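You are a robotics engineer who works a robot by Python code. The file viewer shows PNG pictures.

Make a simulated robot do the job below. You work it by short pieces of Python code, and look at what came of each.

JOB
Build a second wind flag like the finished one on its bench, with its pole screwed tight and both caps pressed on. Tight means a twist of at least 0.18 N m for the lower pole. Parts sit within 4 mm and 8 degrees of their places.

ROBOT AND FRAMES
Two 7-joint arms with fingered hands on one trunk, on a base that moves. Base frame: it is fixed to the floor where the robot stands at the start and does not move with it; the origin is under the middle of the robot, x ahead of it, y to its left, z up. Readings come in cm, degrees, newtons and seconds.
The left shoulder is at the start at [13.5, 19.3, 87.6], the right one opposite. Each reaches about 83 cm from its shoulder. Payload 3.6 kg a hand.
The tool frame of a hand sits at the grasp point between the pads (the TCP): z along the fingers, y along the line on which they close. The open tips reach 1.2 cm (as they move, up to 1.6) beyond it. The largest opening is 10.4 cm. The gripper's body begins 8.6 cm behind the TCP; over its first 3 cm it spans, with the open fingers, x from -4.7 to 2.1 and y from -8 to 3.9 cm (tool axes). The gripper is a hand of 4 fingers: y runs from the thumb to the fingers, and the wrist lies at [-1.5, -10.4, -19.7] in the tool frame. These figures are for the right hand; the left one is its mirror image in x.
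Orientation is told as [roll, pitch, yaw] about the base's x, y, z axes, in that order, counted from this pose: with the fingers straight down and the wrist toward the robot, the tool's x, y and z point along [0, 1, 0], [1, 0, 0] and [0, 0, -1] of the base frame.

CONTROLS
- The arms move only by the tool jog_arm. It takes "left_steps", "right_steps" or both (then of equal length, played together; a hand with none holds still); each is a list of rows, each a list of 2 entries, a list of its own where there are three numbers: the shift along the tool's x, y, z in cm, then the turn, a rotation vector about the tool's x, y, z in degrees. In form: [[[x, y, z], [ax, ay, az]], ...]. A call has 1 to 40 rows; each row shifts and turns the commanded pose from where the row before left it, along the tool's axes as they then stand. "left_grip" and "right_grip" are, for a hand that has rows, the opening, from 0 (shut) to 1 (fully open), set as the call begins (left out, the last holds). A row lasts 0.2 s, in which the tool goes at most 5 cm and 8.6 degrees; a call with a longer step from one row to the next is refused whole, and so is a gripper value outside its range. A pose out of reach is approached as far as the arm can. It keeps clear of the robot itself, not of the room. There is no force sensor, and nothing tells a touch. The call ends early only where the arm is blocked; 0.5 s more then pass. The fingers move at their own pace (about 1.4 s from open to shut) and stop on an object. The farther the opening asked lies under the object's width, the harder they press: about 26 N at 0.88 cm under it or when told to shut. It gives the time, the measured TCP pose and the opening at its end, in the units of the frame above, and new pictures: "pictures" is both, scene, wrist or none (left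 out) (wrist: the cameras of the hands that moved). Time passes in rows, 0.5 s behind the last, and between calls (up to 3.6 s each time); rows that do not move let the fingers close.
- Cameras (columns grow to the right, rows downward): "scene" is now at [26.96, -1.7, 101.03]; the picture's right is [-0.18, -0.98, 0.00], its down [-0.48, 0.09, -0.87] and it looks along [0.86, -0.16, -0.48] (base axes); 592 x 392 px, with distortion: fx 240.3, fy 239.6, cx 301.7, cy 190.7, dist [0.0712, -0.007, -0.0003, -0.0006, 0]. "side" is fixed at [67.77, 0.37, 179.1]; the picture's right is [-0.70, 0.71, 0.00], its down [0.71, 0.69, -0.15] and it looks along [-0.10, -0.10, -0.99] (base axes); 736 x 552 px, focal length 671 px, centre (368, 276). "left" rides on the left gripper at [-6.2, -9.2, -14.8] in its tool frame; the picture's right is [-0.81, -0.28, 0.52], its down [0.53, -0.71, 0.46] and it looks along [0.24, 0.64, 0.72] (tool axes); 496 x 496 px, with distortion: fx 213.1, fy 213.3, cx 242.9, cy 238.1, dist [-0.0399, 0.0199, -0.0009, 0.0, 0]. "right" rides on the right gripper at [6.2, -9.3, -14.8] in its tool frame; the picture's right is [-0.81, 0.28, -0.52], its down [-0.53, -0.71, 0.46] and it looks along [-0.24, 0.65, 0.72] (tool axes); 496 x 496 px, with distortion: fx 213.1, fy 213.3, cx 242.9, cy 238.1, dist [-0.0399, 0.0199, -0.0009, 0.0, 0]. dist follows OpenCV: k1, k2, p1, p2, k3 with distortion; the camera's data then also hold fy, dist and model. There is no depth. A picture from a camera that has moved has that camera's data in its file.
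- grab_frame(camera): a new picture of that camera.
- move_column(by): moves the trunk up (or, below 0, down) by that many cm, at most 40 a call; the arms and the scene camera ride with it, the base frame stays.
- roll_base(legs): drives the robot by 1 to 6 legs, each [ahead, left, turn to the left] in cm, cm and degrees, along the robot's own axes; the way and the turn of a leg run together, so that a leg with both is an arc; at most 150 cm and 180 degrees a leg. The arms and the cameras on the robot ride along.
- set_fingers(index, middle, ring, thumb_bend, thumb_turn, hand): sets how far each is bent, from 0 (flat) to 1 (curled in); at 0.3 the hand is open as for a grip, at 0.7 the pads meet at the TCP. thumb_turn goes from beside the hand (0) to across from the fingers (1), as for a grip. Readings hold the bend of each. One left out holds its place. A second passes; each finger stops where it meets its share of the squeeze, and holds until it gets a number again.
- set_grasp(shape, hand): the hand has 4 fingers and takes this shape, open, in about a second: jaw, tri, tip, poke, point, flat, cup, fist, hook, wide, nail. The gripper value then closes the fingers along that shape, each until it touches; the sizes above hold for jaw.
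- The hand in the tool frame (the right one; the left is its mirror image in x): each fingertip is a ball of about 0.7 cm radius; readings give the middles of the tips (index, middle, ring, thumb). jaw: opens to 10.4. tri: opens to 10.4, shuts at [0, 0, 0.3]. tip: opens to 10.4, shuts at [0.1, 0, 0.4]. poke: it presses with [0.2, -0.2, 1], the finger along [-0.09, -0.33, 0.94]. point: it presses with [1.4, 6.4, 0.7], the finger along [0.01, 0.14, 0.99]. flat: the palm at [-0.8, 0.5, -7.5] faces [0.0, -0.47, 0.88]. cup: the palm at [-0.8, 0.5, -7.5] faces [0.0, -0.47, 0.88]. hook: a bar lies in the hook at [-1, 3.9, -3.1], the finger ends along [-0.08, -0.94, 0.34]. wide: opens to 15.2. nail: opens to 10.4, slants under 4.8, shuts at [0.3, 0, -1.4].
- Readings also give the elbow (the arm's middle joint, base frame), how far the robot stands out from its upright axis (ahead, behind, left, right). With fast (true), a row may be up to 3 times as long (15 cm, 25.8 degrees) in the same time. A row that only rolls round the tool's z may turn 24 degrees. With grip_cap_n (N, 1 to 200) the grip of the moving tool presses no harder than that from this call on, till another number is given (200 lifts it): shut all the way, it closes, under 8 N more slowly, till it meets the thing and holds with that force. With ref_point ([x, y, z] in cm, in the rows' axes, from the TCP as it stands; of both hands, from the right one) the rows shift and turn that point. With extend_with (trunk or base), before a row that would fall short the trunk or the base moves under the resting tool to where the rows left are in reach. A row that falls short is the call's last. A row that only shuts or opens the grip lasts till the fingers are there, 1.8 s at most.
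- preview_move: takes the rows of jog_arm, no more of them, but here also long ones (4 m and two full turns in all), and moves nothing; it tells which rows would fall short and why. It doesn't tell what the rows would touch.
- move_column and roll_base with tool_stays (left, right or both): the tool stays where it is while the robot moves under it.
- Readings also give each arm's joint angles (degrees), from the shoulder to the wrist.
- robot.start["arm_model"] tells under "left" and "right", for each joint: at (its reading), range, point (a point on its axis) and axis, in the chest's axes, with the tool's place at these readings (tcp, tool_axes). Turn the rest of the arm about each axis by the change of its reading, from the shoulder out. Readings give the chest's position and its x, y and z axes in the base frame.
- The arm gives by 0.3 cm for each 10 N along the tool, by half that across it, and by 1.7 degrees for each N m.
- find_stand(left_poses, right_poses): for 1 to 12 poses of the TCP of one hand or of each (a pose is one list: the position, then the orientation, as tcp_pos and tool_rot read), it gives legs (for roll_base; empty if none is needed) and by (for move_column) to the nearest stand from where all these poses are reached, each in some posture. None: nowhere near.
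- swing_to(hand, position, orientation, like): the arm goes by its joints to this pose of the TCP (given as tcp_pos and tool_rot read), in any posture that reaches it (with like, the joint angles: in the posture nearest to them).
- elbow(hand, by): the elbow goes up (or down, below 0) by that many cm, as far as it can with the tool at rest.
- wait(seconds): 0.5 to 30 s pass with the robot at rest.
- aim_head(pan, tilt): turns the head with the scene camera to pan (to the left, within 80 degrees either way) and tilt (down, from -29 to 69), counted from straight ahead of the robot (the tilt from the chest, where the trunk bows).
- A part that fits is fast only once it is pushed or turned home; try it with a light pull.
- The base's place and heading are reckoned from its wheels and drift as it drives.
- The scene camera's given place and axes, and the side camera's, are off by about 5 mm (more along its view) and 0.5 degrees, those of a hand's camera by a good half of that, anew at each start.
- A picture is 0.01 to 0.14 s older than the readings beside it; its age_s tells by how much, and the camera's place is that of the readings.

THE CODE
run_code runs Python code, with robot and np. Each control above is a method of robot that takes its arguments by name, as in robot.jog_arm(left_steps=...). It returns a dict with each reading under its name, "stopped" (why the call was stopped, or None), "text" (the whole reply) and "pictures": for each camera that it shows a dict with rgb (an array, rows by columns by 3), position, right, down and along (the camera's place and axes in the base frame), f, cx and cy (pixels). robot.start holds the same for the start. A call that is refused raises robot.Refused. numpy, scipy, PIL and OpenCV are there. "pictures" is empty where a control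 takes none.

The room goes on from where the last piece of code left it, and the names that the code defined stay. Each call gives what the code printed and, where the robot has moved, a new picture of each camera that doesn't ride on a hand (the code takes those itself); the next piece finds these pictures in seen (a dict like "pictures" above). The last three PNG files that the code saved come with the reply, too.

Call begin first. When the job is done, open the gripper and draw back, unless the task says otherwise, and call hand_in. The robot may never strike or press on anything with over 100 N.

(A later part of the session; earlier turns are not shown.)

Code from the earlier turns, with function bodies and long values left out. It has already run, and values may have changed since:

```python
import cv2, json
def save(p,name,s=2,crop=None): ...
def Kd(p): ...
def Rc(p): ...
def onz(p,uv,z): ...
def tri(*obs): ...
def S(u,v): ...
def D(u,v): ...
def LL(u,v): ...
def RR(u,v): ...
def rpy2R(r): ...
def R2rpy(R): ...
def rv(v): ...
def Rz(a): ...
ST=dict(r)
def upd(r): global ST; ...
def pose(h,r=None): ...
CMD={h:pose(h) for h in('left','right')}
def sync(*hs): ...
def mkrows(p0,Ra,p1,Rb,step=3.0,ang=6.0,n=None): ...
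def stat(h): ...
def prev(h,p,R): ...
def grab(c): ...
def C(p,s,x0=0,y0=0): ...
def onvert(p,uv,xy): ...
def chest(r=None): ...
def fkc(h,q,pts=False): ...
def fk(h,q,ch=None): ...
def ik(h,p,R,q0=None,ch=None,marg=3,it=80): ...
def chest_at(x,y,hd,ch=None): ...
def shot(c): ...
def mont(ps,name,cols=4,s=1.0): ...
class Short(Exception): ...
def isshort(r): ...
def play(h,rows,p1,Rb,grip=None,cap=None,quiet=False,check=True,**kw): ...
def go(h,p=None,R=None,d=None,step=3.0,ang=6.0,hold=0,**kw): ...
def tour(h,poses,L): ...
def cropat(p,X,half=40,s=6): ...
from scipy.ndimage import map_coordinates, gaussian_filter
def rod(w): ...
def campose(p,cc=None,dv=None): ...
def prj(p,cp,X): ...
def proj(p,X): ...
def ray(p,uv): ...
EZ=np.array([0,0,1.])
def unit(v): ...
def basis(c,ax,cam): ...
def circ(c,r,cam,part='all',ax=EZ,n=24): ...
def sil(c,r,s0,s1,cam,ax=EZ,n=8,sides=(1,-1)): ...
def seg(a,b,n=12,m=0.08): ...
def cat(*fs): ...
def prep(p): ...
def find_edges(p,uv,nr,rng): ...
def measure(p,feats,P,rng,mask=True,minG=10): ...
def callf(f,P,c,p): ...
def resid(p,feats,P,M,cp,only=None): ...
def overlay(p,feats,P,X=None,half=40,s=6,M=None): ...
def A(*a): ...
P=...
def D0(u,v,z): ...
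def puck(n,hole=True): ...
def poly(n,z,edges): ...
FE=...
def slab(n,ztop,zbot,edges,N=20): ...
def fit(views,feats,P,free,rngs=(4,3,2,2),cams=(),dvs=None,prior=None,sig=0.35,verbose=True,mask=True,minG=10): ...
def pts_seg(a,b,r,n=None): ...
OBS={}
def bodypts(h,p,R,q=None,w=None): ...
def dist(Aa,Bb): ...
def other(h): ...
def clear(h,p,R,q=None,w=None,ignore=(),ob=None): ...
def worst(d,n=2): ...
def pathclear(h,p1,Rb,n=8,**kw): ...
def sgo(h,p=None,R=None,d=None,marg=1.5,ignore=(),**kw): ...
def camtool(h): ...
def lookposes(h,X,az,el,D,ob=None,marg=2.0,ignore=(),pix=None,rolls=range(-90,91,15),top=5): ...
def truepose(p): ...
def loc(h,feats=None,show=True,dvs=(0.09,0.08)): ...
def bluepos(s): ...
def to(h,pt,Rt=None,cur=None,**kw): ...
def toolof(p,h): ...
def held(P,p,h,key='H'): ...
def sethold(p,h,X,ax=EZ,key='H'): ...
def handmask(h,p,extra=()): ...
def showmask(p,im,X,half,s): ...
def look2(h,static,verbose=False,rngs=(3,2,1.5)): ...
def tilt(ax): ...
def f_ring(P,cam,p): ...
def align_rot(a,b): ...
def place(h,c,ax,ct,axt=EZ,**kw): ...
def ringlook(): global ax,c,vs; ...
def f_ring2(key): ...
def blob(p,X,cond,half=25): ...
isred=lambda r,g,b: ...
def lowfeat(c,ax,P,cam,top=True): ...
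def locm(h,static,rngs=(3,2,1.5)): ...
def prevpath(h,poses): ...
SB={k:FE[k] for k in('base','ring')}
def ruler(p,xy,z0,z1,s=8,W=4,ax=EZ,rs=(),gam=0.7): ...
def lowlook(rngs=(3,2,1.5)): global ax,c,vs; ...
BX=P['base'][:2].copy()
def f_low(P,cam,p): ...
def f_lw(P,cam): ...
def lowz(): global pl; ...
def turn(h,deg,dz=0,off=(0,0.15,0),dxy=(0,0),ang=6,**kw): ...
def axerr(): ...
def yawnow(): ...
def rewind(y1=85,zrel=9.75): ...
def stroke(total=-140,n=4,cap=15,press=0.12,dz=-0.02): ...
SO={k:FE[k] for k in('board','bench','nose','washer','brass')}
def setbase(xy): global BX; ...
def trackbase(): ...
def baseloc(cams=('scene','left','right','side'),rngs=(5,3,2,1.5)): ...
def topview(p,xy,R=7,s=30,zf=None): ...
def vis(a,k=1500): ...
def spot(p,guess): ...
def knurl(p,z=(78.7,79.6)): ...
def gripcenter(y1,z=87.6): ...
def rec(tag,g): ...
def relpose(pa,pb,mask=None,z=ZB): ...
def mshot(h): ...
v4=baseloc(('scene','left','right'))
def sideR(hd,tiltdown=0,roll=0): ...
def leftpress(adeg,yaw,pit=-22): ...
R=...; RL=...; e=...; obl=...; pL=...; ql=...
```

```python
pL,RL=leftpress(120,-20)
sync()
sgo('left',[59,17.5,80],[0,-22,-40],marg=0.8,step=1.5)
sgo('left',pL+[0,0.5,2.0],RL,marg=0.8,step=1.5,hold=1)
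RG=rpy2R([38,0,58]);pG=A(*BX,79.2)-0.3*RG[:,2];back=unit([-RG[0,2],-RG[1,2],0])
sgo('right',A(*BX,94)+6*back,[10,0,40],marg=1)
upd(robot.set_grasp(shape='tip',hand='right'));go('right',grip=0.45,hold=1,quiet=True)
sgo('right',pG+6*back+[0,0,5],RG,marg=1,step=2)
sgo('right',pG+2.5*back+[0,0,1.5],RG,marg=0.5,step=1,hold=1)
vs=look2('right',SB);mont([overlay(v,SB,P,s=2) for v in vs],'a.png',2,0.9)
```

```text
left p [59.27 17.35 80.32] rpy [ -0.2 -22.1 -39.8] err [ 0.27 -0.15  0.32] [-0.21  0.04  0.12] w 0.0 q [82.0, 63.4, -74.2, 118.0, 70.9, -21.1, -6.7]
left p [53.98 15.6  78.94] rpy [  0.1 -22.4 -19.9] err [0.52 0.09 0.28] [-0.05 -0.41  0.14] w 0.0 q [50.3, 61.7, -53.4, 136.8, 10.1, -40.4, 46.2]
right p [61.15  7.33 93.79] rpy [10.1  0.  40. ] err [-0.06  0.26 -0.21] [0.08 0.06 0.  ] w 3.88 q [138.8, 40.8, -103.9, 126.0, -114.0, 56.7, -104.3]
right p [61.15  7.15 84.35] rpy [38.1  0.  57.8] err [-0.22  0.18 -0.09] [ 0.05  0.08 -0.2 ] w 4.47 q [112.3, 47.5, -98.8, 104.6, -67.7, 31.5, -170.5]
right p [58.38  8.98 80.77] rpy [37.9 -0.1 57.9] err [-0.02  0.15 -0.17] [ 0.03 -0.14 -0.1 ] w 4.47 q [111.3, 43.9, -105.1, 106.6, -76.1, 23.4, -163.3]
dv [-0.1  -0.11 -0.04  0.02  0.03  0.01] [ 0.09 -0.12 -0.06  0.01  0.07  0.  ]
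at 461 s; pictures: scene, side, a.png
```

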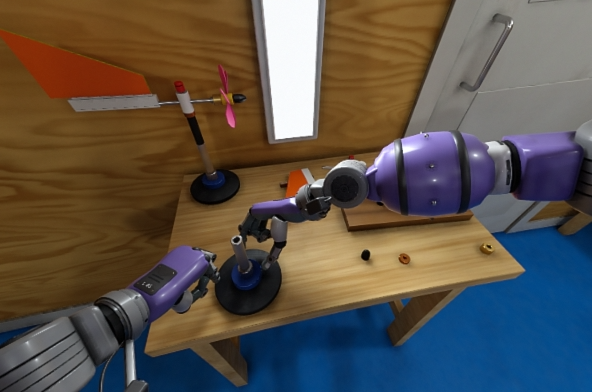

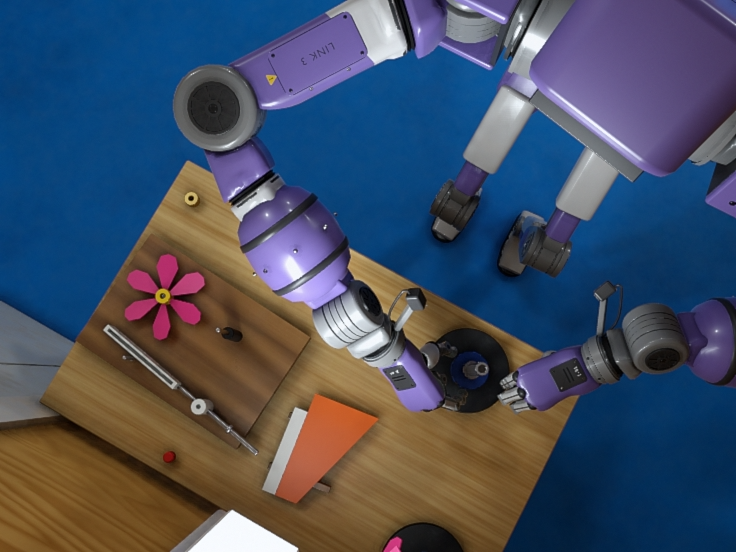

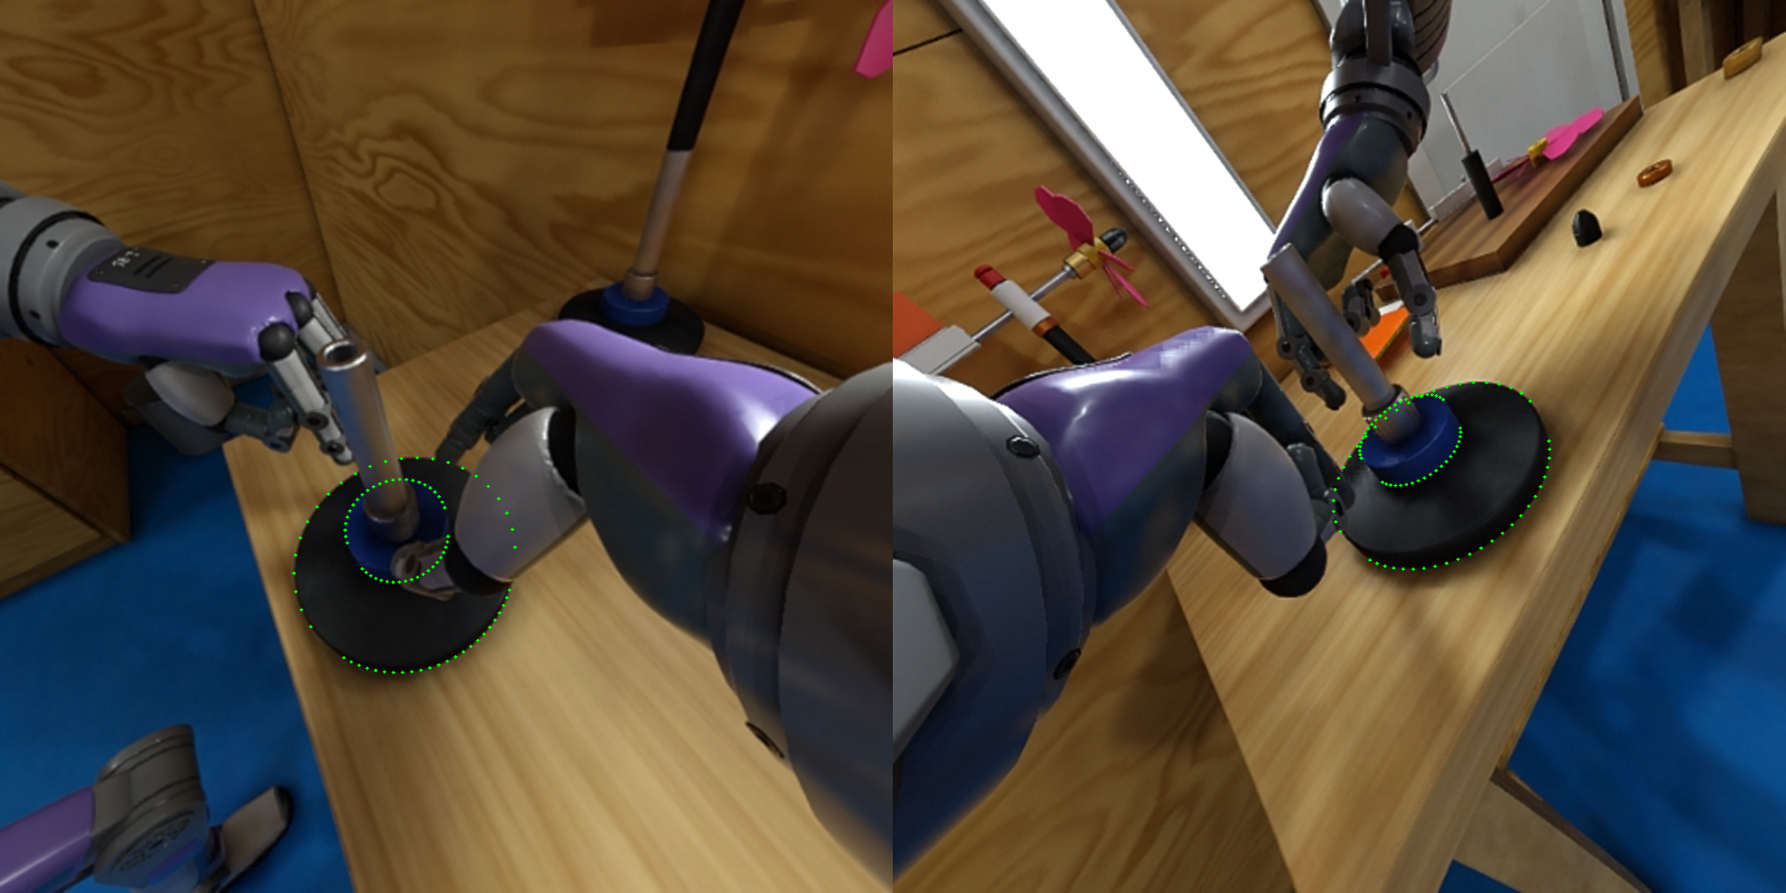

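```python
to('left',pL+[0,0,0.5],RL,cur=truepose(vs[1]),step=0.6,hold=1)
for i in range(3):
    go('left',d=[0,0,-0.35],hold=1)
to('right',pG,RG,cur=truepose(vs[0]),step=0.6,hold=1)
p=mshot('right');fit([p],SB,P,[],rngs=(3,2,1.5),dvs=(0.09,0.08));print(truepose(p)[0]-pG)
if np.linalg.norm(truepose(p)[0]-pG)>0.12: to('right',pG,cur=truepose(p),hold=1)
OFF=(0,0,0.3)
DRY=[mshot('right')]
for i in range(4):
    turn('right',-7,off=OFF,ang=2.5);DRY.append(mshot('right'))
turn('right',28,off=OFF,ang=4)
vs=look2('right',SB);mont([cropat(v,[*BX,79],50,6) for v in vs],'a.png',2)
```

```text
left p [53.23 15.15 76.98] rpy [ -0.1 -21.8 -19.9] err [0.4  0.12 0.04] [-0.02 -0.02  0.1 ] w 0.0 q [47.0, 60.3, -53.8, 135.3, 6.3, -39.2, 46.5]
left p [53.18 15.08 76.62] rpy [  0.  -21.9 -20. ] err [0.35 0.05 0.03] [ 0.03 -0.15  0.04] w 0.0 q [46.6, 60.0, -53.8, 134.8, 5.8, -38.8, 46.5]
left p [53.21 15.06 76.61] rpy [  0.1 -21.9 -19.9] err [0.38 0.03 0.37] [ 0.12 -0.18  0.18] w 0.0 q [46.5, 59.8, -53.8, 134.7, 5.5, -38.8, 46.5]
left p [53.14 15.07 76.57] rpy [  0.2 -22.4 -20. ] err [0.31 0.04 0.68] [ 0.04 -0.68  0.12] w 0.0 q [45.9, 59.8, -53.5, 134.6, 4.8, -38.2, 46.8]
right p [56.33 10.26 79.47] rpy [37.9 -0.2 57.9] err [-0.07  0.15 -0.17] [ 0.17 -0.3  -0.2 ] w 4.47 q [113.2, 41.0, -110.2, 108.1, -83.2, 18.3, -154.7]
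rng 1.5 n 45 med|r| 0.100 frac>1px 0.04
[-0.03  0.05  0.11]
right p [56.41 10.12 79.34] rpy [37.8  0.  58. ] err [-0.03  0.06 -0.19] [-0.05 -0.28 -0.09] w 4.47 q [113.0, 41.1, -110.1, 108.0, -82.9, 18.5, -155.3]
right p [56.29 10.15 79.25] rpy [38.1  0.2 50.9] err [-0.14  0.11 -0.28] [-0.05  0.09 -0.19] w 4.47 q [113.1, 42.5, -111.6, 112.5, -111.4, 16.6, -123.2]
right p [56.43 10.08 79.4 ] rpy [38.   0.2 44.3] err [ 0.02  0.06 -0.13] [-0.12  0.03  0.21] w 4.47 q [103.4, 45.3, -100.8, 116.7, -129.5, 25.5, -107.1]
right p [56.39 10.04 79.43] rpy [38.   0.2 37.2] err [-0.    0.03 -0.1 ] [-0.11  0.04  0.11] w 4.47 q [95.7, 46.3, -93.3, 120.7, -142.2, 33.7, -95.3]
right p [56.38 10.27 79.35] rpy [37.8  0.2 30.3] err [ 0.01  0.28 -0.18] [-0.28 -0.05  0.21] w 4.47 q [89.9, 45.8, -88.3, 123.9, -151.8, 41.6, -85.9]
right p [56.23 10.13 79.37] rpy [38.1 -0.1 57.8] err [-0.21  0.07 -0.16] [ 0.19 -0.07 -0.29] w 4.47 q [118.8, 39.4, -117.4, 108.5, -77.2, 13.6, -157.6]
dv [-0.05 -0.1   0.02  0.    0.02  0.  ] [0.17 0.08 0.09 0.06 0.06 0.01]
at 473 s; pictures: scene, side, a.png
```

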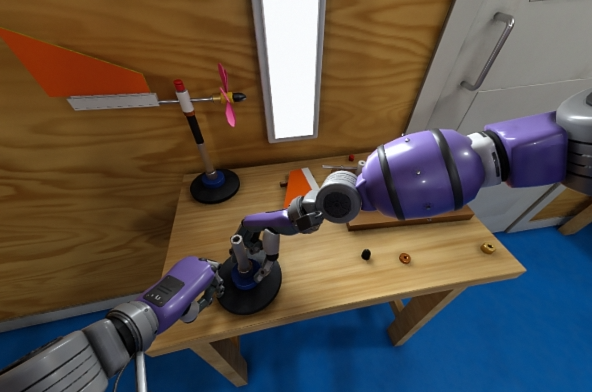

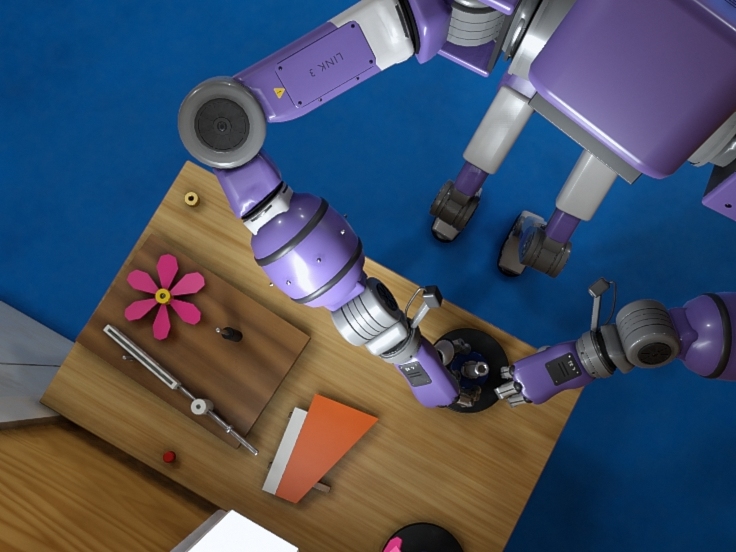

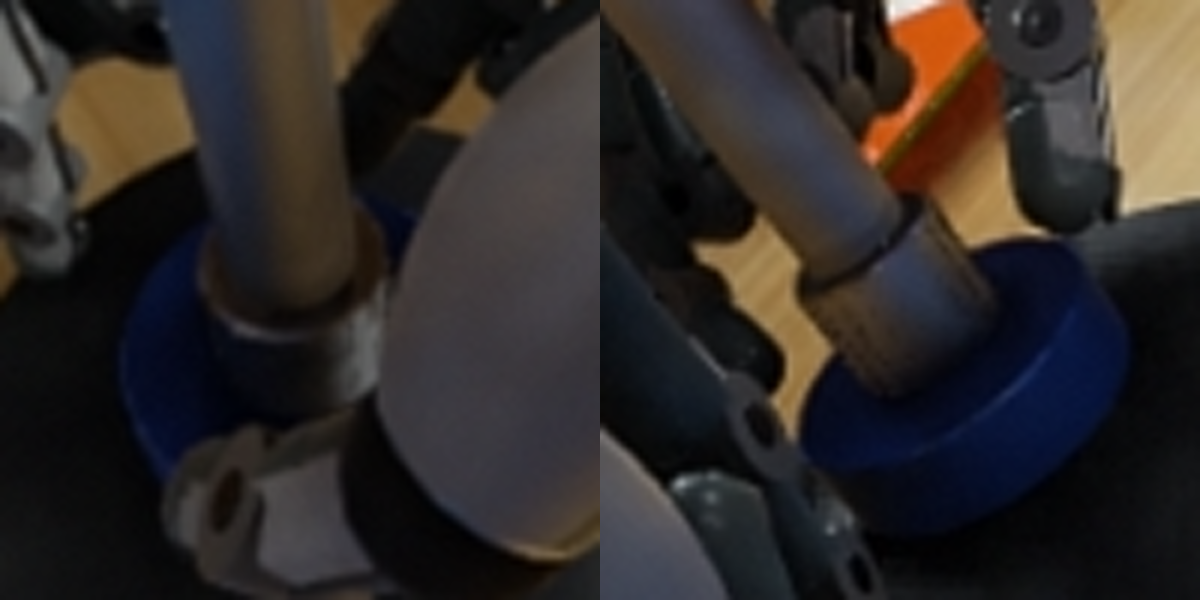

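```python
def knurlprof(p,z=(78.5,79.7)):
    cp=campose(p);u,w,D=basis(A(*BX,79),EZ,cp[0]);a0=np.degrees(np.arctan2(u[1],u[0]));th=np.radians(np.arange(-72,72.1,0.5));zs=np.linspace(*z,20)
    X=A(*BX,0)+zs[:,None,None]*EZ+1.28*(np.cos(th)[None,:,None]*u+np.sin(th)[None,:,None]*w)
    uv=prj(p,cp,X.reshape(-1,3)).reshape(len(zs),len(th),2).astype(np.float32);g=np.log(cv2.remap(p['rgb'].astype(np.float32),uv[...,0],uv[...,1],cv2.INTER_CUBIC).mean(2)+5).mean(0)
    return g-gaussian_filter(g,12)
def kshot():
    p=mshot('left');fit([p],SB,P,[],rngs=(3,2,1.5),dvs=(0.09,0.08),verbose=False);return p
def kshow(ps,name): save(np.vstack([cv2.resize(vis(np.tile(knurlprof(p),(2,1)),1200),(1156,40)) for p in ps]),name,1)
def tips(h='right'): T=np.array(ST[h+'_fingertips']);return 'idx %s mid %s th %s'%(T[0],T[1],T[3])
go('right',grip=0.0,cap=6,hold=1,quiet=True);go('right',grip=0.0,cap=200,hold=2)
KS=[kshot()];LD=[mshot('right')];print(tips(),relpose(DRY[0],LD[0]))
for i in range(4):
    turn('right',-7,off=OFF,ang=2.5);LD.append(mshot('right'));KS.append(kshot());print(tips(),'vs dry',relpose(DRY[i+1],LD[-1]),'base dv',KS[-1]['dv'][:3])
    if ST['right_gripper_width']<1.6: break
kshow(KS,'b.png');mont([cropat(v,[*BX,79],45,4) for v in KS],'a.png',5)
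```

```text
right p [56.22 10.13 79.34] rpy [38.   0.  57.8] err [-0.22  0.07 -0.19] [ 0.05 -0.11 -0.29] w 1.78 q [118.8, 39.4, -117.6, 108.4, -77.5, 13.4, -157.3]
idx [0.09 1.75 0.43] mid [-0.83 -0.34 -5.8 ] th [ 0.03 -1.58  0.14] [-0.09 -0.05 -0.02 -0.03  0.31 -0.17]
right p [56.04 10.18 79.43] rpy [38.2  0.  51.4] err [-0.39  0.14 -0.1 ] [0.16 0.04 0.3 ] w 1.74 q [114.7, 42.3, -112.9, 113.0, -111.5, 15.8, -122.6]
idx [-0.06  1.72  0.4 ] mid [-0.85 -0.23 -5.79] th [-0.17 -1.49  0.19] vs dry [-0.17  0.11  0.22  0.16 -0.05  0.57] base dv [ 0.11 -0.07  0.11]
right p [56.03 10.17 79.4 ] rpy [37.9 -0.1 44.3] err [-0.38  0.15 -0.13] [ 0.02 -0.26  0.21] w 1.74 q [104.1, 45.4, -101.2, 117.3, -130.1, 25.4, -106.3]
idx [-0.06  1.72  0.4 ] mid [-0.85 -0.23 -5.79] th [-0.17 -1.49  0.19] vs dry [-0.16  0.03  0.15  0.16 -0.02  0.19] base dv [ 0.1  -0.07  0.11]
right p [56.02 10.16 79.43] rpy [37.9 -0.1 37.4] err [-0.37  0.15 -0.1 ] [-0.01 -0.26  0.31] w 1.71 q [96.4, 46.4, -93.7, 121.2, -142.5, 33.7, -94.7]
idx [-0.06  1.72  0.4 ] mid [-0.85 -0.23 -5.79] th [-0.17 -1.49  0.19] vs dry [-0.13  0.03  0.13  0.15 -0.01  0.19] base dv [ 0.1  -0.08  0.11]
right p [55.99 10.16 79.42] rpy [37.9 -0.1 30.5] err [-0.38  0.17 -0.11] [-0.04 -0.25  0.41] w 1.71 q [90.5, 46.2, -88.7, 124.7, -152.2, 41.7, -85.4]
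idx [-0.06  1.72  0.4 ] mid [-0.85 -0.23 -5.79] th [-0.17 -1.49  0.19] vs dry [-0.16 -0.12  0.21  0.09  0.03  0.1 ] base dv [ 0.08 -0.08  0.12]
at 480 s; pictures: scene, side, b.png, a.png
```

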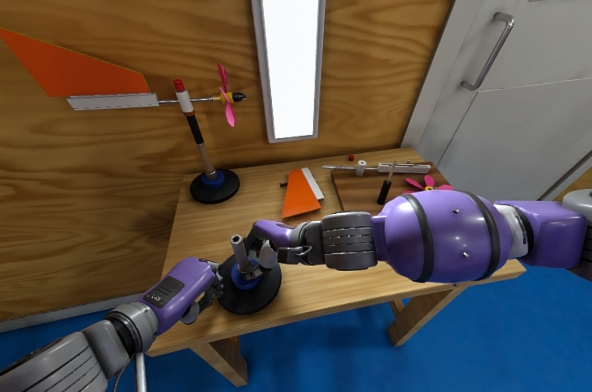

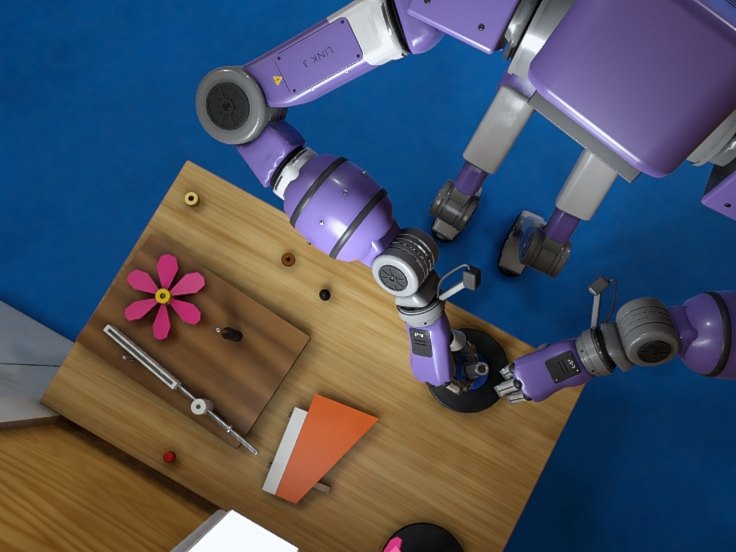

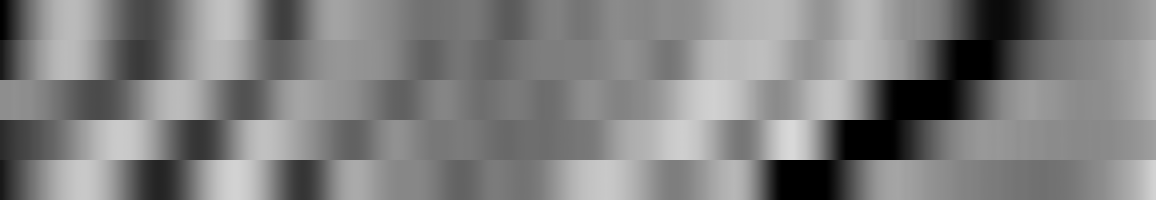

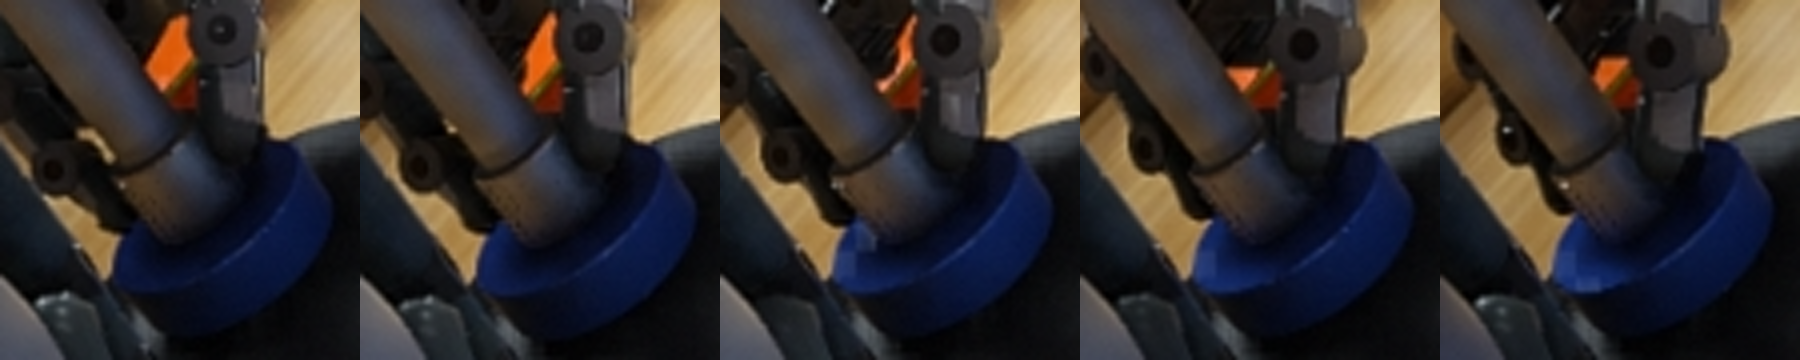

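```python
TH=np.arange(-72,72.1,0.5)
def kphase(p,per=18.0):
    g=knurlprof(p);w=np.exp(-0.5*((TH+42)/16)**2)*(TH>-68);z=(g*w*np.exp(2j*np.pi*TH/per)).sum()/w.sum();return np.angle(z)/2/np.pi*per,abs(z)
print([np.round(kphase(p),3) for p in KS])
def kstroke(n=4,step=-7):
    global KS,LD
    pa=mshot('right');go('right',grip=0.45,hold=2,quiet=True);pb=mshot('right');print('spring back',relpose(pa,pb))
    turn('right',58-yawnow(),off=OFF,ang=4,quiet=True)
    p=mshot('right');fit([p],SB,P,[],rngs=(3,2,1.5),dvs=(0.09,0.08),verbose=False);e=truepose(p)[0]-(A(*BX,79.25)-0.3*RG[:,2]);print('grip err',e)
    if np.linalg.norm(e)>0.15: go('right',d=-e,hold=1,quiet=True)
    go('right',grip=0.0,cap=6,hold=1,quiet=True);go('right',grip=0.0,cap=200,hold=2,quiet=True)
    KS=[kshot()];LD=[mshot('right')];ph=kphase(KS[0])[0]
    for i in range(n):
        turn('right',step,off=OFF,ang=2.5,quiet=True);LD.append(mshot('right'));KS.append(kshot());p2,am=kphase(KS[-1]);d=(p2-ph+13)%18-13;ph=p2
        print('knurl turn %.1f (%.3f)'%(d,am),'w',ST['right_gripper_width'],tips(),'vs dry',relpose(DRY[i+1],LD[-1]),'base dv',KS[-1]['dv'][:3])
        if ST['right_gripper_width']<1.45 or np.linalg.norm(KS[-1]['dv'][:2]-KS[0]['dv'][:2])>0.25: print('stop');break
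kstroke();kshow(KS,'b.png')
```

```text
[array([8.74, 0.02]), array([8.48, 0.02]), array([3.45, 0.02]), array([-2.54,  0.02]), array([-7.34,  0.03])]
spring back [-0.01 -0.01  0.07  0.    0.05 -0.4 ]
grip err [-0.09 -0.09 -0.03]
knurl turn 0.4 (0.027) w 1.85 idx [-0.03  1.79  0.41] mid [-0.91 -0.17 -5.83] th [-0.03 -1.49  0.34] vs dry [-0.22  0.08  0.05 -0.22 -0.03  0.14] base dv [ 0.19 -0.06  0.08]
knurl turn -0.2 (0.024) w 1.89 idx [-0.02  1.88  0.35] mid [-0.91 -0.17 -5.83] th [-0.22 -1.37  0.12] vs dry [-0.27 -0.03  0.1  -0.09  0.15 -0.05] base dv [ 0.17 -0.04  0.08]
knurl turn -0.0 (0.026) w 1.89 idx [0.03 1.88 0.35] mid [-0.91 -0.17 -5.83] th [-0.33 -1.37  0.21] vs dry [-0.24 -0.07  0.05 -0.06 -0.26 -0.15] base dv [ 0.18 -0.05  0.08]
knurl turn -0.6 (0.030) w 1.91 idx [0.03 1.88 0.35] mid [-0.91 -0.17 -5.83] th [-0.33 -1.37  0.21] vs dry [-0.25 -0.23  0.16 -0.24  0.06 -0.  ] base dv [ 0.17 -0.04  0.07]
at 492 s; pictures: scene, side, b.png
```

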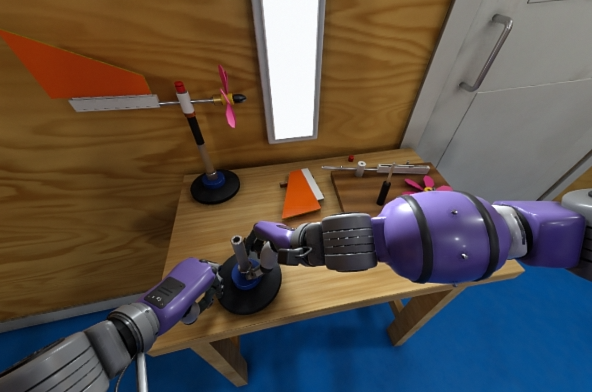

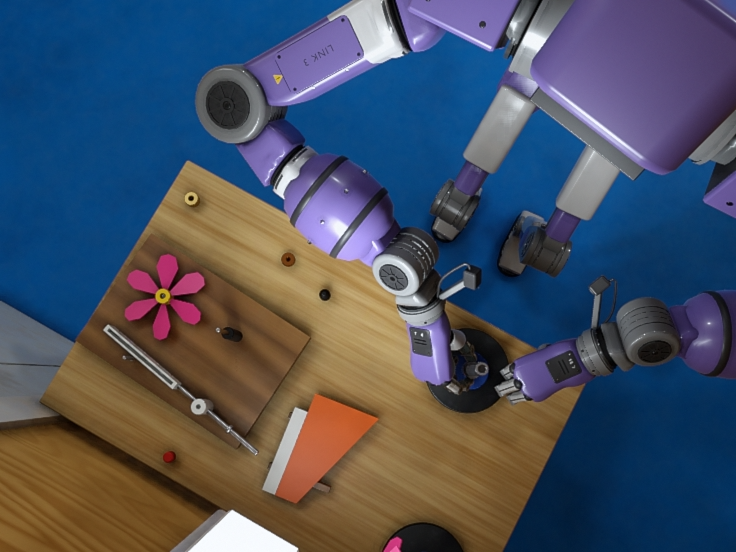

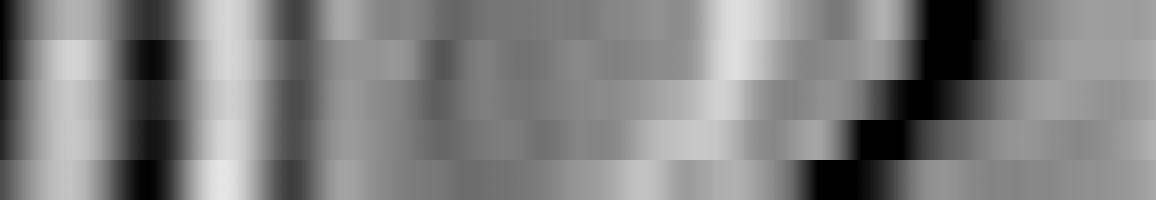

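```python
pa=mshot('right');qa=ST['right_joint angles'];go('right',grip=0.45,hold=2);pb=mshot('right');print('spring back',relpose(pa,pb),qa)
k=kshot();print(kphase(KS[-1]),kphase(k))
pa=mshot('right');go('right',grip=0.35,hold=2,quiet=True);pb=mshot('right');print('no-load check',relpose(pa,pb))
go('right',grip=0.45,hold=1,quiet=True)
s=shot('scene');fit([s],SB,P,[],rngs=(3,2,1.5),dvs=(0.15,0.15),verbose=False);print(spot(s,-85))
mont([vis(topview(s,BX),900),cropat(KS[-1],[*BX,79],42,5)],'a.png')
```

```text
right p [56.14 10.17 79.34] rpy [37.8  0.1 30.1] err [-0.23  0.18 -0.19] [-0.23 -0.13  0.1 ] w 4.67 q [90.3, 46.1, -89.2, 124.6, -153.1, 41.9, -84.6]
spring back [ 0.06  0.01  0.05  0.06 -0.02 -0.32] [90.5, 46.1, -89.4, 124.5, -152.7, 41.6, -84.9]
(np.float64(-8.76344326307441), np.float64(0.029868973898746612)) (np.float64(-7.892850384539223), np.float64(0.0287772023246986))
no-load check [ 0.   -0.02  0.   -0.   -0.    0.  ]
(-91.1, 3.6)
at 496 s; pictures: scene, side, a.png
```

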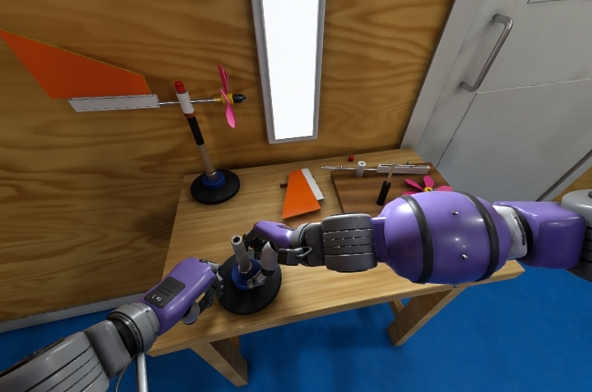

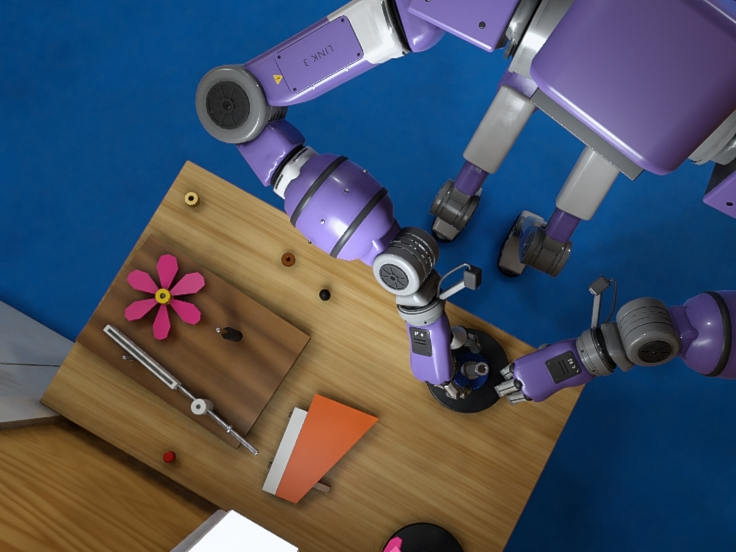

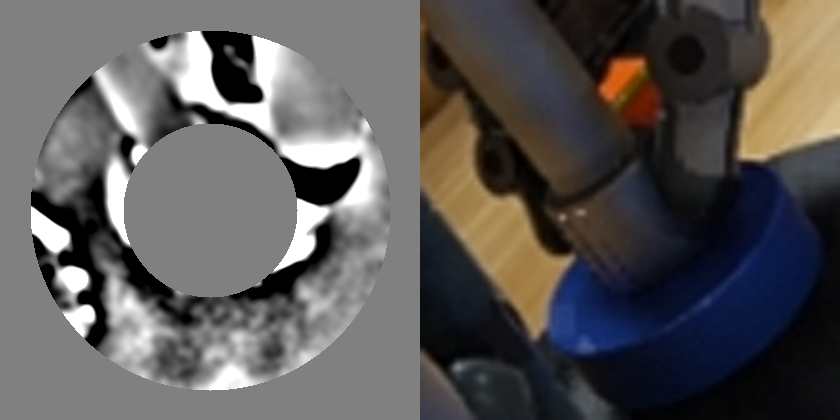

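```python
turn('right',58-yawnow(),off=OFF,ang=4,quiet=True)
back=unit([-RG[0,2],-RG[1,2],0])
go('right',d=3.0*back+[0,0,1.8],step=1,quiet=True)
upd(robot.set_grasp(shape='tri',hand='right'));go('right',grip=0.45,hold=1,quiet=True)
RG=rpy2R([32,0,58]);pG=A(*BX,79.25)-0.33*RG[:,2]-0.08*RG[:,1]
to('right',pG+1.5*back+[0,0,1.0],RG,hold=1,step=1,quiet=True)
def center(pG,n=3,tol=0.1):
    for k in range(n):
        p=mshot('right');fit([p],SB,P,[],rngs=(3,2,1.5),dvs=(0.09,0.08),verbose=False);e=truepose(p)[0]-pG
        if np.linalg.norm(e)<tol: break
        go('right',d=-e,hold=1,quiet=True,step=0.6)
    print('grip err',e)
center(pG)
def kturn(n=4,step=-7,wmin=1.2):
    global KS
    go('right',grip=0.0,cap=6,hold=1,quiet=True);go('right',grip=0.0,cap=200,hold=2,quiet=True)
    KS=[kshot()];ph=kphase(KS[0])[0];print('phase %.1f'%ph,'w',ST['right_gripper_width'],tips())
    for i in range(n):
        turn('right',step,off=OFF,ang=2.5,quiet=True);KS.append(kshot());p2,am=kphase(KS[-1]);d=(p2-ph+13)%18-13;ph=p2
        print('knurl turn %.1f (%.3f)'%(d,am),'w',ST['right_gripper_width'],tips(),'base dv',KS[-1]['dv'][:3])
        if ST['right_gripper_width']<wmin or np.linalg.norm(KS[-1]['dv'][:2]-KS[0]['dv'][:2])>0.25: print('stop');break
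    pa=mshot('right');go('right',grip=0.45,hold=2,quiet=True);pb=mshot('right');print('spring back',relpose(pa,pb));KS.append(kshot());print('phase %.1f'%kphase(KS[-1])[0])
kturn();kshow(KS,'b.png');mont([cropat(v,[*BX,79],45,4) for v in KS[:5]],'a.png',5)
```

```text
grip err [0.27 0.34 0.04]
phase -7.6 w 2.22 idx [1.05 1.79 0.44] mid [-0.9   1.89  0.14] th [-0.01 -1.38  0.18]
knurl turn -0.1 (0.025) w 2.13 idx [0.88 1.93 0.32] mid [-1.01  2.02  0.15] th [-0.09 -1.27  0.19] base dv [0.04 0.02 0.07]
knurl turn -0.0 (0.028) w 2.08 idx [0.88 1.93 0.32] mid [-1.01  2.02  0.15] th [-0.17 -1.19  0.27] base dv [0.06 0.   0.06]
knurl turn -0.6 (0.029) w 2.07 idx [0.92 1.73 0.42] mid [-0.92  2.03  0.23] th [-0.17 -1.19  0.27] base dv [0.05 0.01 0.07]
knurl turn -3.0 (0.019) w 2.01 idx [0.92 1.76 0.48] mid [-0.92  2.03  0.23] th [-0.17 -1.19  0.27] base dv [0.04 0.01 0.07]
spring back [ 0.46 -0.27  0.07 -0.07 -0.16 -0.96]
phase 6.7
at 516 s; pictures: scene, side, b.png, a.png
```

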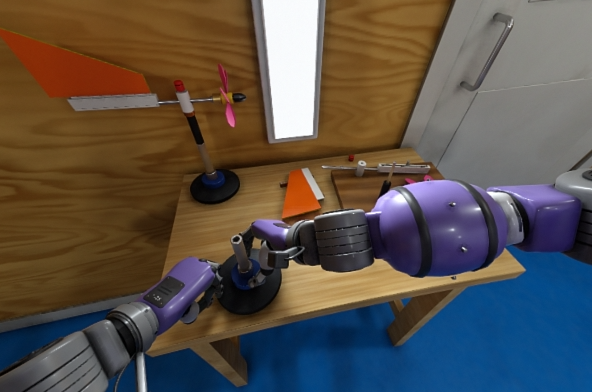

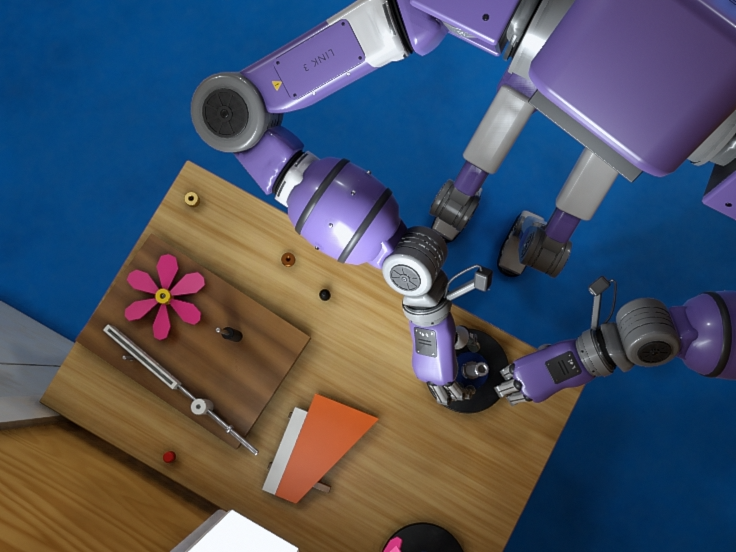

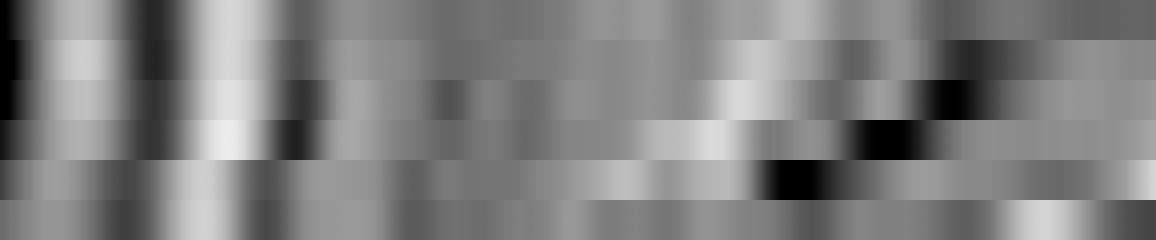

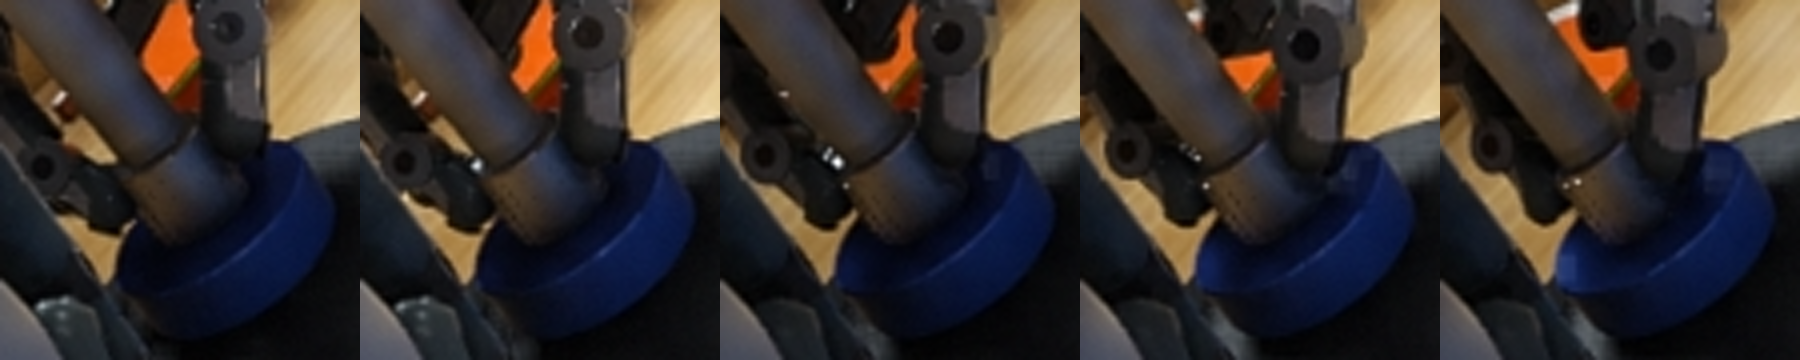

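```python
print(pose('right')[0]-(A(*BX,79.25)-0.33*pose('right')[1][:,2]))
Rt=pose('right')[1];back=unit([-Rt[0,2],-Rt[1,2],0])
go('right',d=5.0*back+[0,0,4],step=1)
s=shot('scene');fit([s],{**SO,'v':FE['vane']},P,[],rngs=(3,2,1.5),dvs=(0.15,0.15),verbose=False)
Q={k:x.copy() for k,x in P.items()};fit([s],SB,Q,[('base',(0,1)),('ring',(0,1,2))],rngs=(3,2,1.5));print(Q['base'],Q['ring'],BX)
pr=mshot('right');fit([pr],SB,P,[],rngs=(3,2,1.5),dvs=(0.09,0.08));print(pr['dv'])
fit([s],SB,P,[],rngs=(3,2,1.5),dvs=(0.15,0.15),verbose=False)
print(spot(s,-85),spot(pr,-85),spot(v4[0],-85),spot(v4[2],-85))
mont([vis(topview(v,BX),900) for v in(v4[0],v4[2],s,pr)],'a.png')
```

```text
[ 0.18 -0.33  0.07]
right p [58.88  5.42 83.64] rpy [32.4 -0.2 30.3] err [-0.05 -0.02  0.02] [ 0.15 -0.18  0.  ] w 4.77 q [104.9, 54.3, -95.1, 129.8, -141.6, 42.6, -89.2]
rng 1.5 n 73 med|r| 0.093 frac>1px 0.03
[56.19 10.23  6.46  1.22  0.11] [56.09 10.21 76.72] [56.13 10.25]
rng 1.5 n 70 med|r| 0.195 frac>1px 0.03
[-0.04  0.03 -0.03  0.03 -0.01  0.  ]
(-80.7, 4.53) (-83.1, 3.63) (-80.2, 4.5) (-76.7, 4.49)
at 518 s; pictures: scene, side, a.png
```

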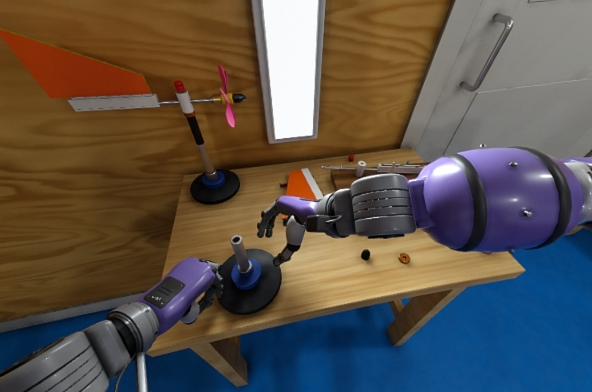

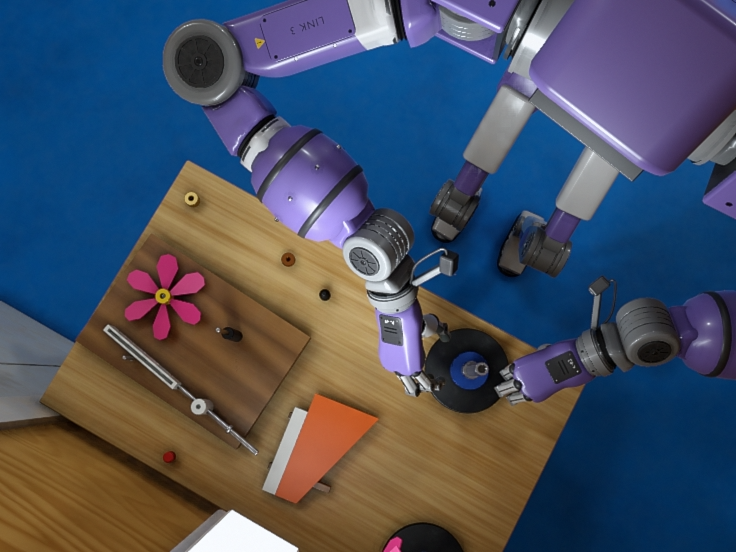

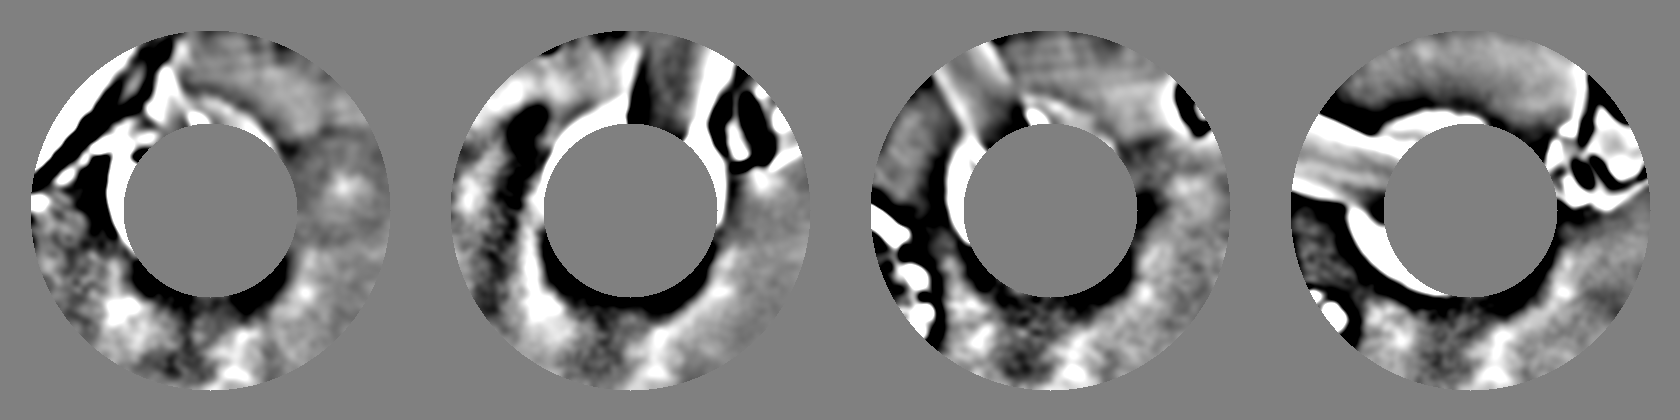

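```python
setbase([56.16,10.24])
RG=rpy2R([32,0,58]);pG=A(*BX,79.35)-0.33*RG[:,2]-0.08*RG[:,1];back=unit([-RG[0,2],-RG[1,2],0])
to('right',pG+4*back+[0,0,3],RG,quiet=True,step=1)
to('right',pG+1*back+[0,0,0.6],RG,hold=1,quiet=True,step=1)
def centerR(h,pt,n=4,tol=0.13):
    for k in range(n):
        e=pose(h)[0]-pt
        if np.linalg.norm(e)<tol: break
        go(h,d=-e*(1 if np.linalg.norm(e)>0.3 else 0.75),hold=1,quiet=True,step=0.6)
    print('err',pose(h)[0]-pt)
centerR('right',pG)
def kturn(n=4,step=-7,wmin=1.3,push=0.2):
    global KS
    go('right',grip=0.0,cap=6,hold=1,quiet=True);go('right',grip=0.0,cap=200,hold=2,quiet=True)
    KS=[kshot()];ph=kphase(KS[0])[0];print('phase %.1f'%ph,'w',ST['right_gripper_width'],tips())
    for i in range(n):
        y=CMD['right'][1][:,1];turn('right',step,off=(0,0.08,0.33),ang=2.5,quiet=True,dxy=(push*y[:2] if i==0 else (0,0)))
        KS.append(kshot());p2,am=kphase(KS[-1]);d=(p2-ph+13)%18-13;ph=p2
        print('knurl turn %.1f (%.3f)'%(d,am),'w',ST['right_gripper_width'],tips(),'base dv',KS[-1]['dv'][:3])
        if ST['right_gripper_width']<wmin or np.linalg.norm(KS[-1]['dv'][:2]-KS[0]['dv'][:2])>0.25: print('stop');break
    pa=mshot('right');go('right',grip=0.45,hold=2,quiet=True);pb=mshot('right');print('spring back',relpose(pa,pb));KS.append(kshot());print('phase %.1f'%kphase(KS[-1])[0])
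kturn();kshow(KS,'b.png')
```

```text
err [ 0.05 -0.01 -0.06]
phase 7.2 w 1.76 idx [1.09 1.71 0.31] mid [-0.74  1.67  0.4 ] th [ 0.04 -1.61  0.09]
knurl turn -0.3 (0.024) w 1.63 idx [0.83 1.56 0.4 ] mid [-0.99  1.63  0.37] th [-0.3  -1.53  0.25] base dv [0.07 0.   0.08]
knurl turn -0.8 (0.023) w 1.63 idx [0.82 1.43 0.38] mid [-0.99  1.63  0.37] th [-0.08 -1.63  0.22] base dv [0.07 0.01 0.07]
knurl turn -1.0 (0.026) w 1.59 idx [0.91 1.37 0.35] mid [-1.08  1.61  0.38] th [-0.26 -1.6   0.24] base dv [0.07 0.01 0.07]
knurl turn -1.4 (0.014) w 1.55 idx [0.91 1.37 0.35] mid [-0.97  1.61  0.42] th [-0.26 -1.6   0.24] base dv [ 0.08 -0.    0.07]
spring back [ 0.4  -0.1  -0.08 -0.07 -0.08 -0.74]
phase 1.8
at 531 s; pictures: scene, side, b.png
```

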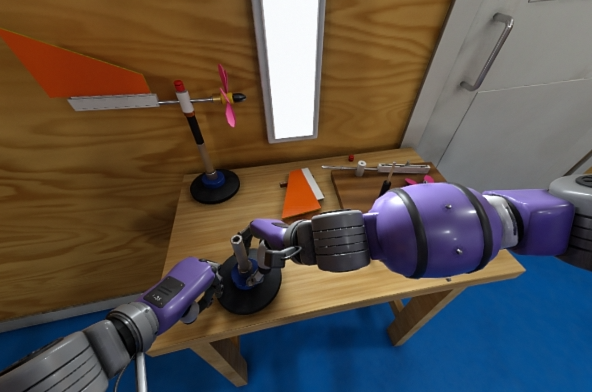

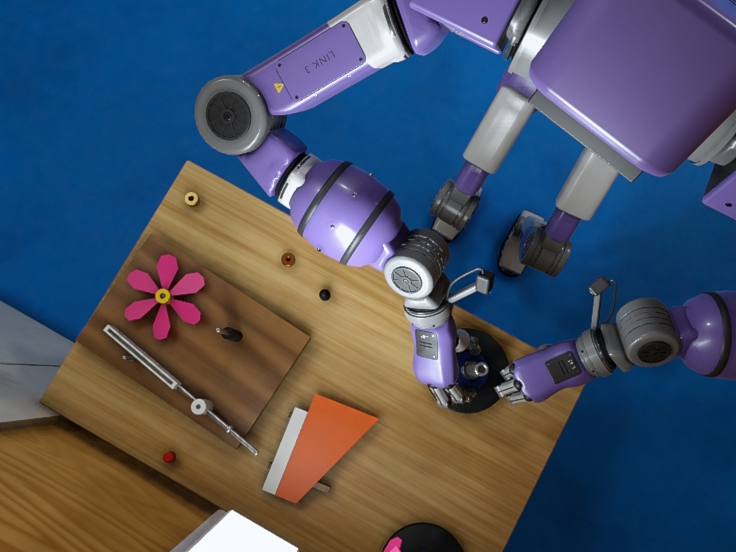

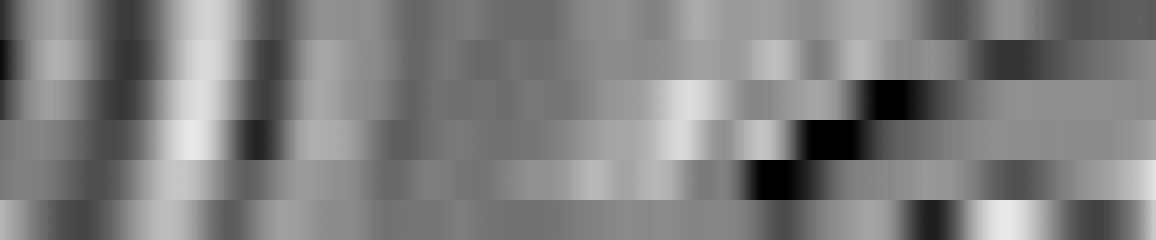

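```python
Rt=pose('right')[1];back=unit([-Rt[0,2],-Rt[1,2],0])
go('right',d=5.0*back+[0,0,4],step=1,quiet=True)
go('left',d=[0,0,2.5],step=0.5,quiet=True)
go('left',d=[-0.5,4,3],step=1.5)
sync()
sgo('right',[66,-6,96],[10,0,30],step=2.5)
go('right',grip=0.36,hold=1,quiet=True)
UX=P['up'][:2].copy()
sgo('right',[*UX,94],[0,0,10],step=2.5,hold=1)
SBd={k:FE[k] for k in('board','bench','hub','prop','red','brass','washer','vane','up','nose')}
p=locm('right',SBd);save(overlay(p,SBd,P,s=2),'a.png',1)
```

```text
left p [52.5  19.04 81.54] rpy [ -0.1 -21.8 -20. ] err [0.17 0.01 0.15] [-0.02 -0.02  0.  ] w 0.0 q [50.2, 72.0, -49.3, 139.9, 16.8, -35.2, 47.1]
right p [66.07 -6.01 95.87] rpy [ 9.7  0.1 30.1] err [ 0.07 -0.01 -0.13] [-0.31 -0.06  0.1 ] w 4.75 q [127.7, 65.9, -87.0, 129.2, -107.5, 65.3, -121.9]
right p [ 77.71 -18.28  94.1 ] rpy [-0.1  0.4 10.1] err [0.26 0.07 0.1 ] [-0.17  0.38  0.1 ] w 3.57 q [125.2, 69.6, -88.7, 111.9, -116.0, 70.2, -126.9]
dv [-0.02 -0.02 -0.05  0.11 -0.03 -0.09] true [ 77.69 -18.3   94.05] [ 0.    0.35 10.02]
at 541 s; pictures: scene, side, a.png
```

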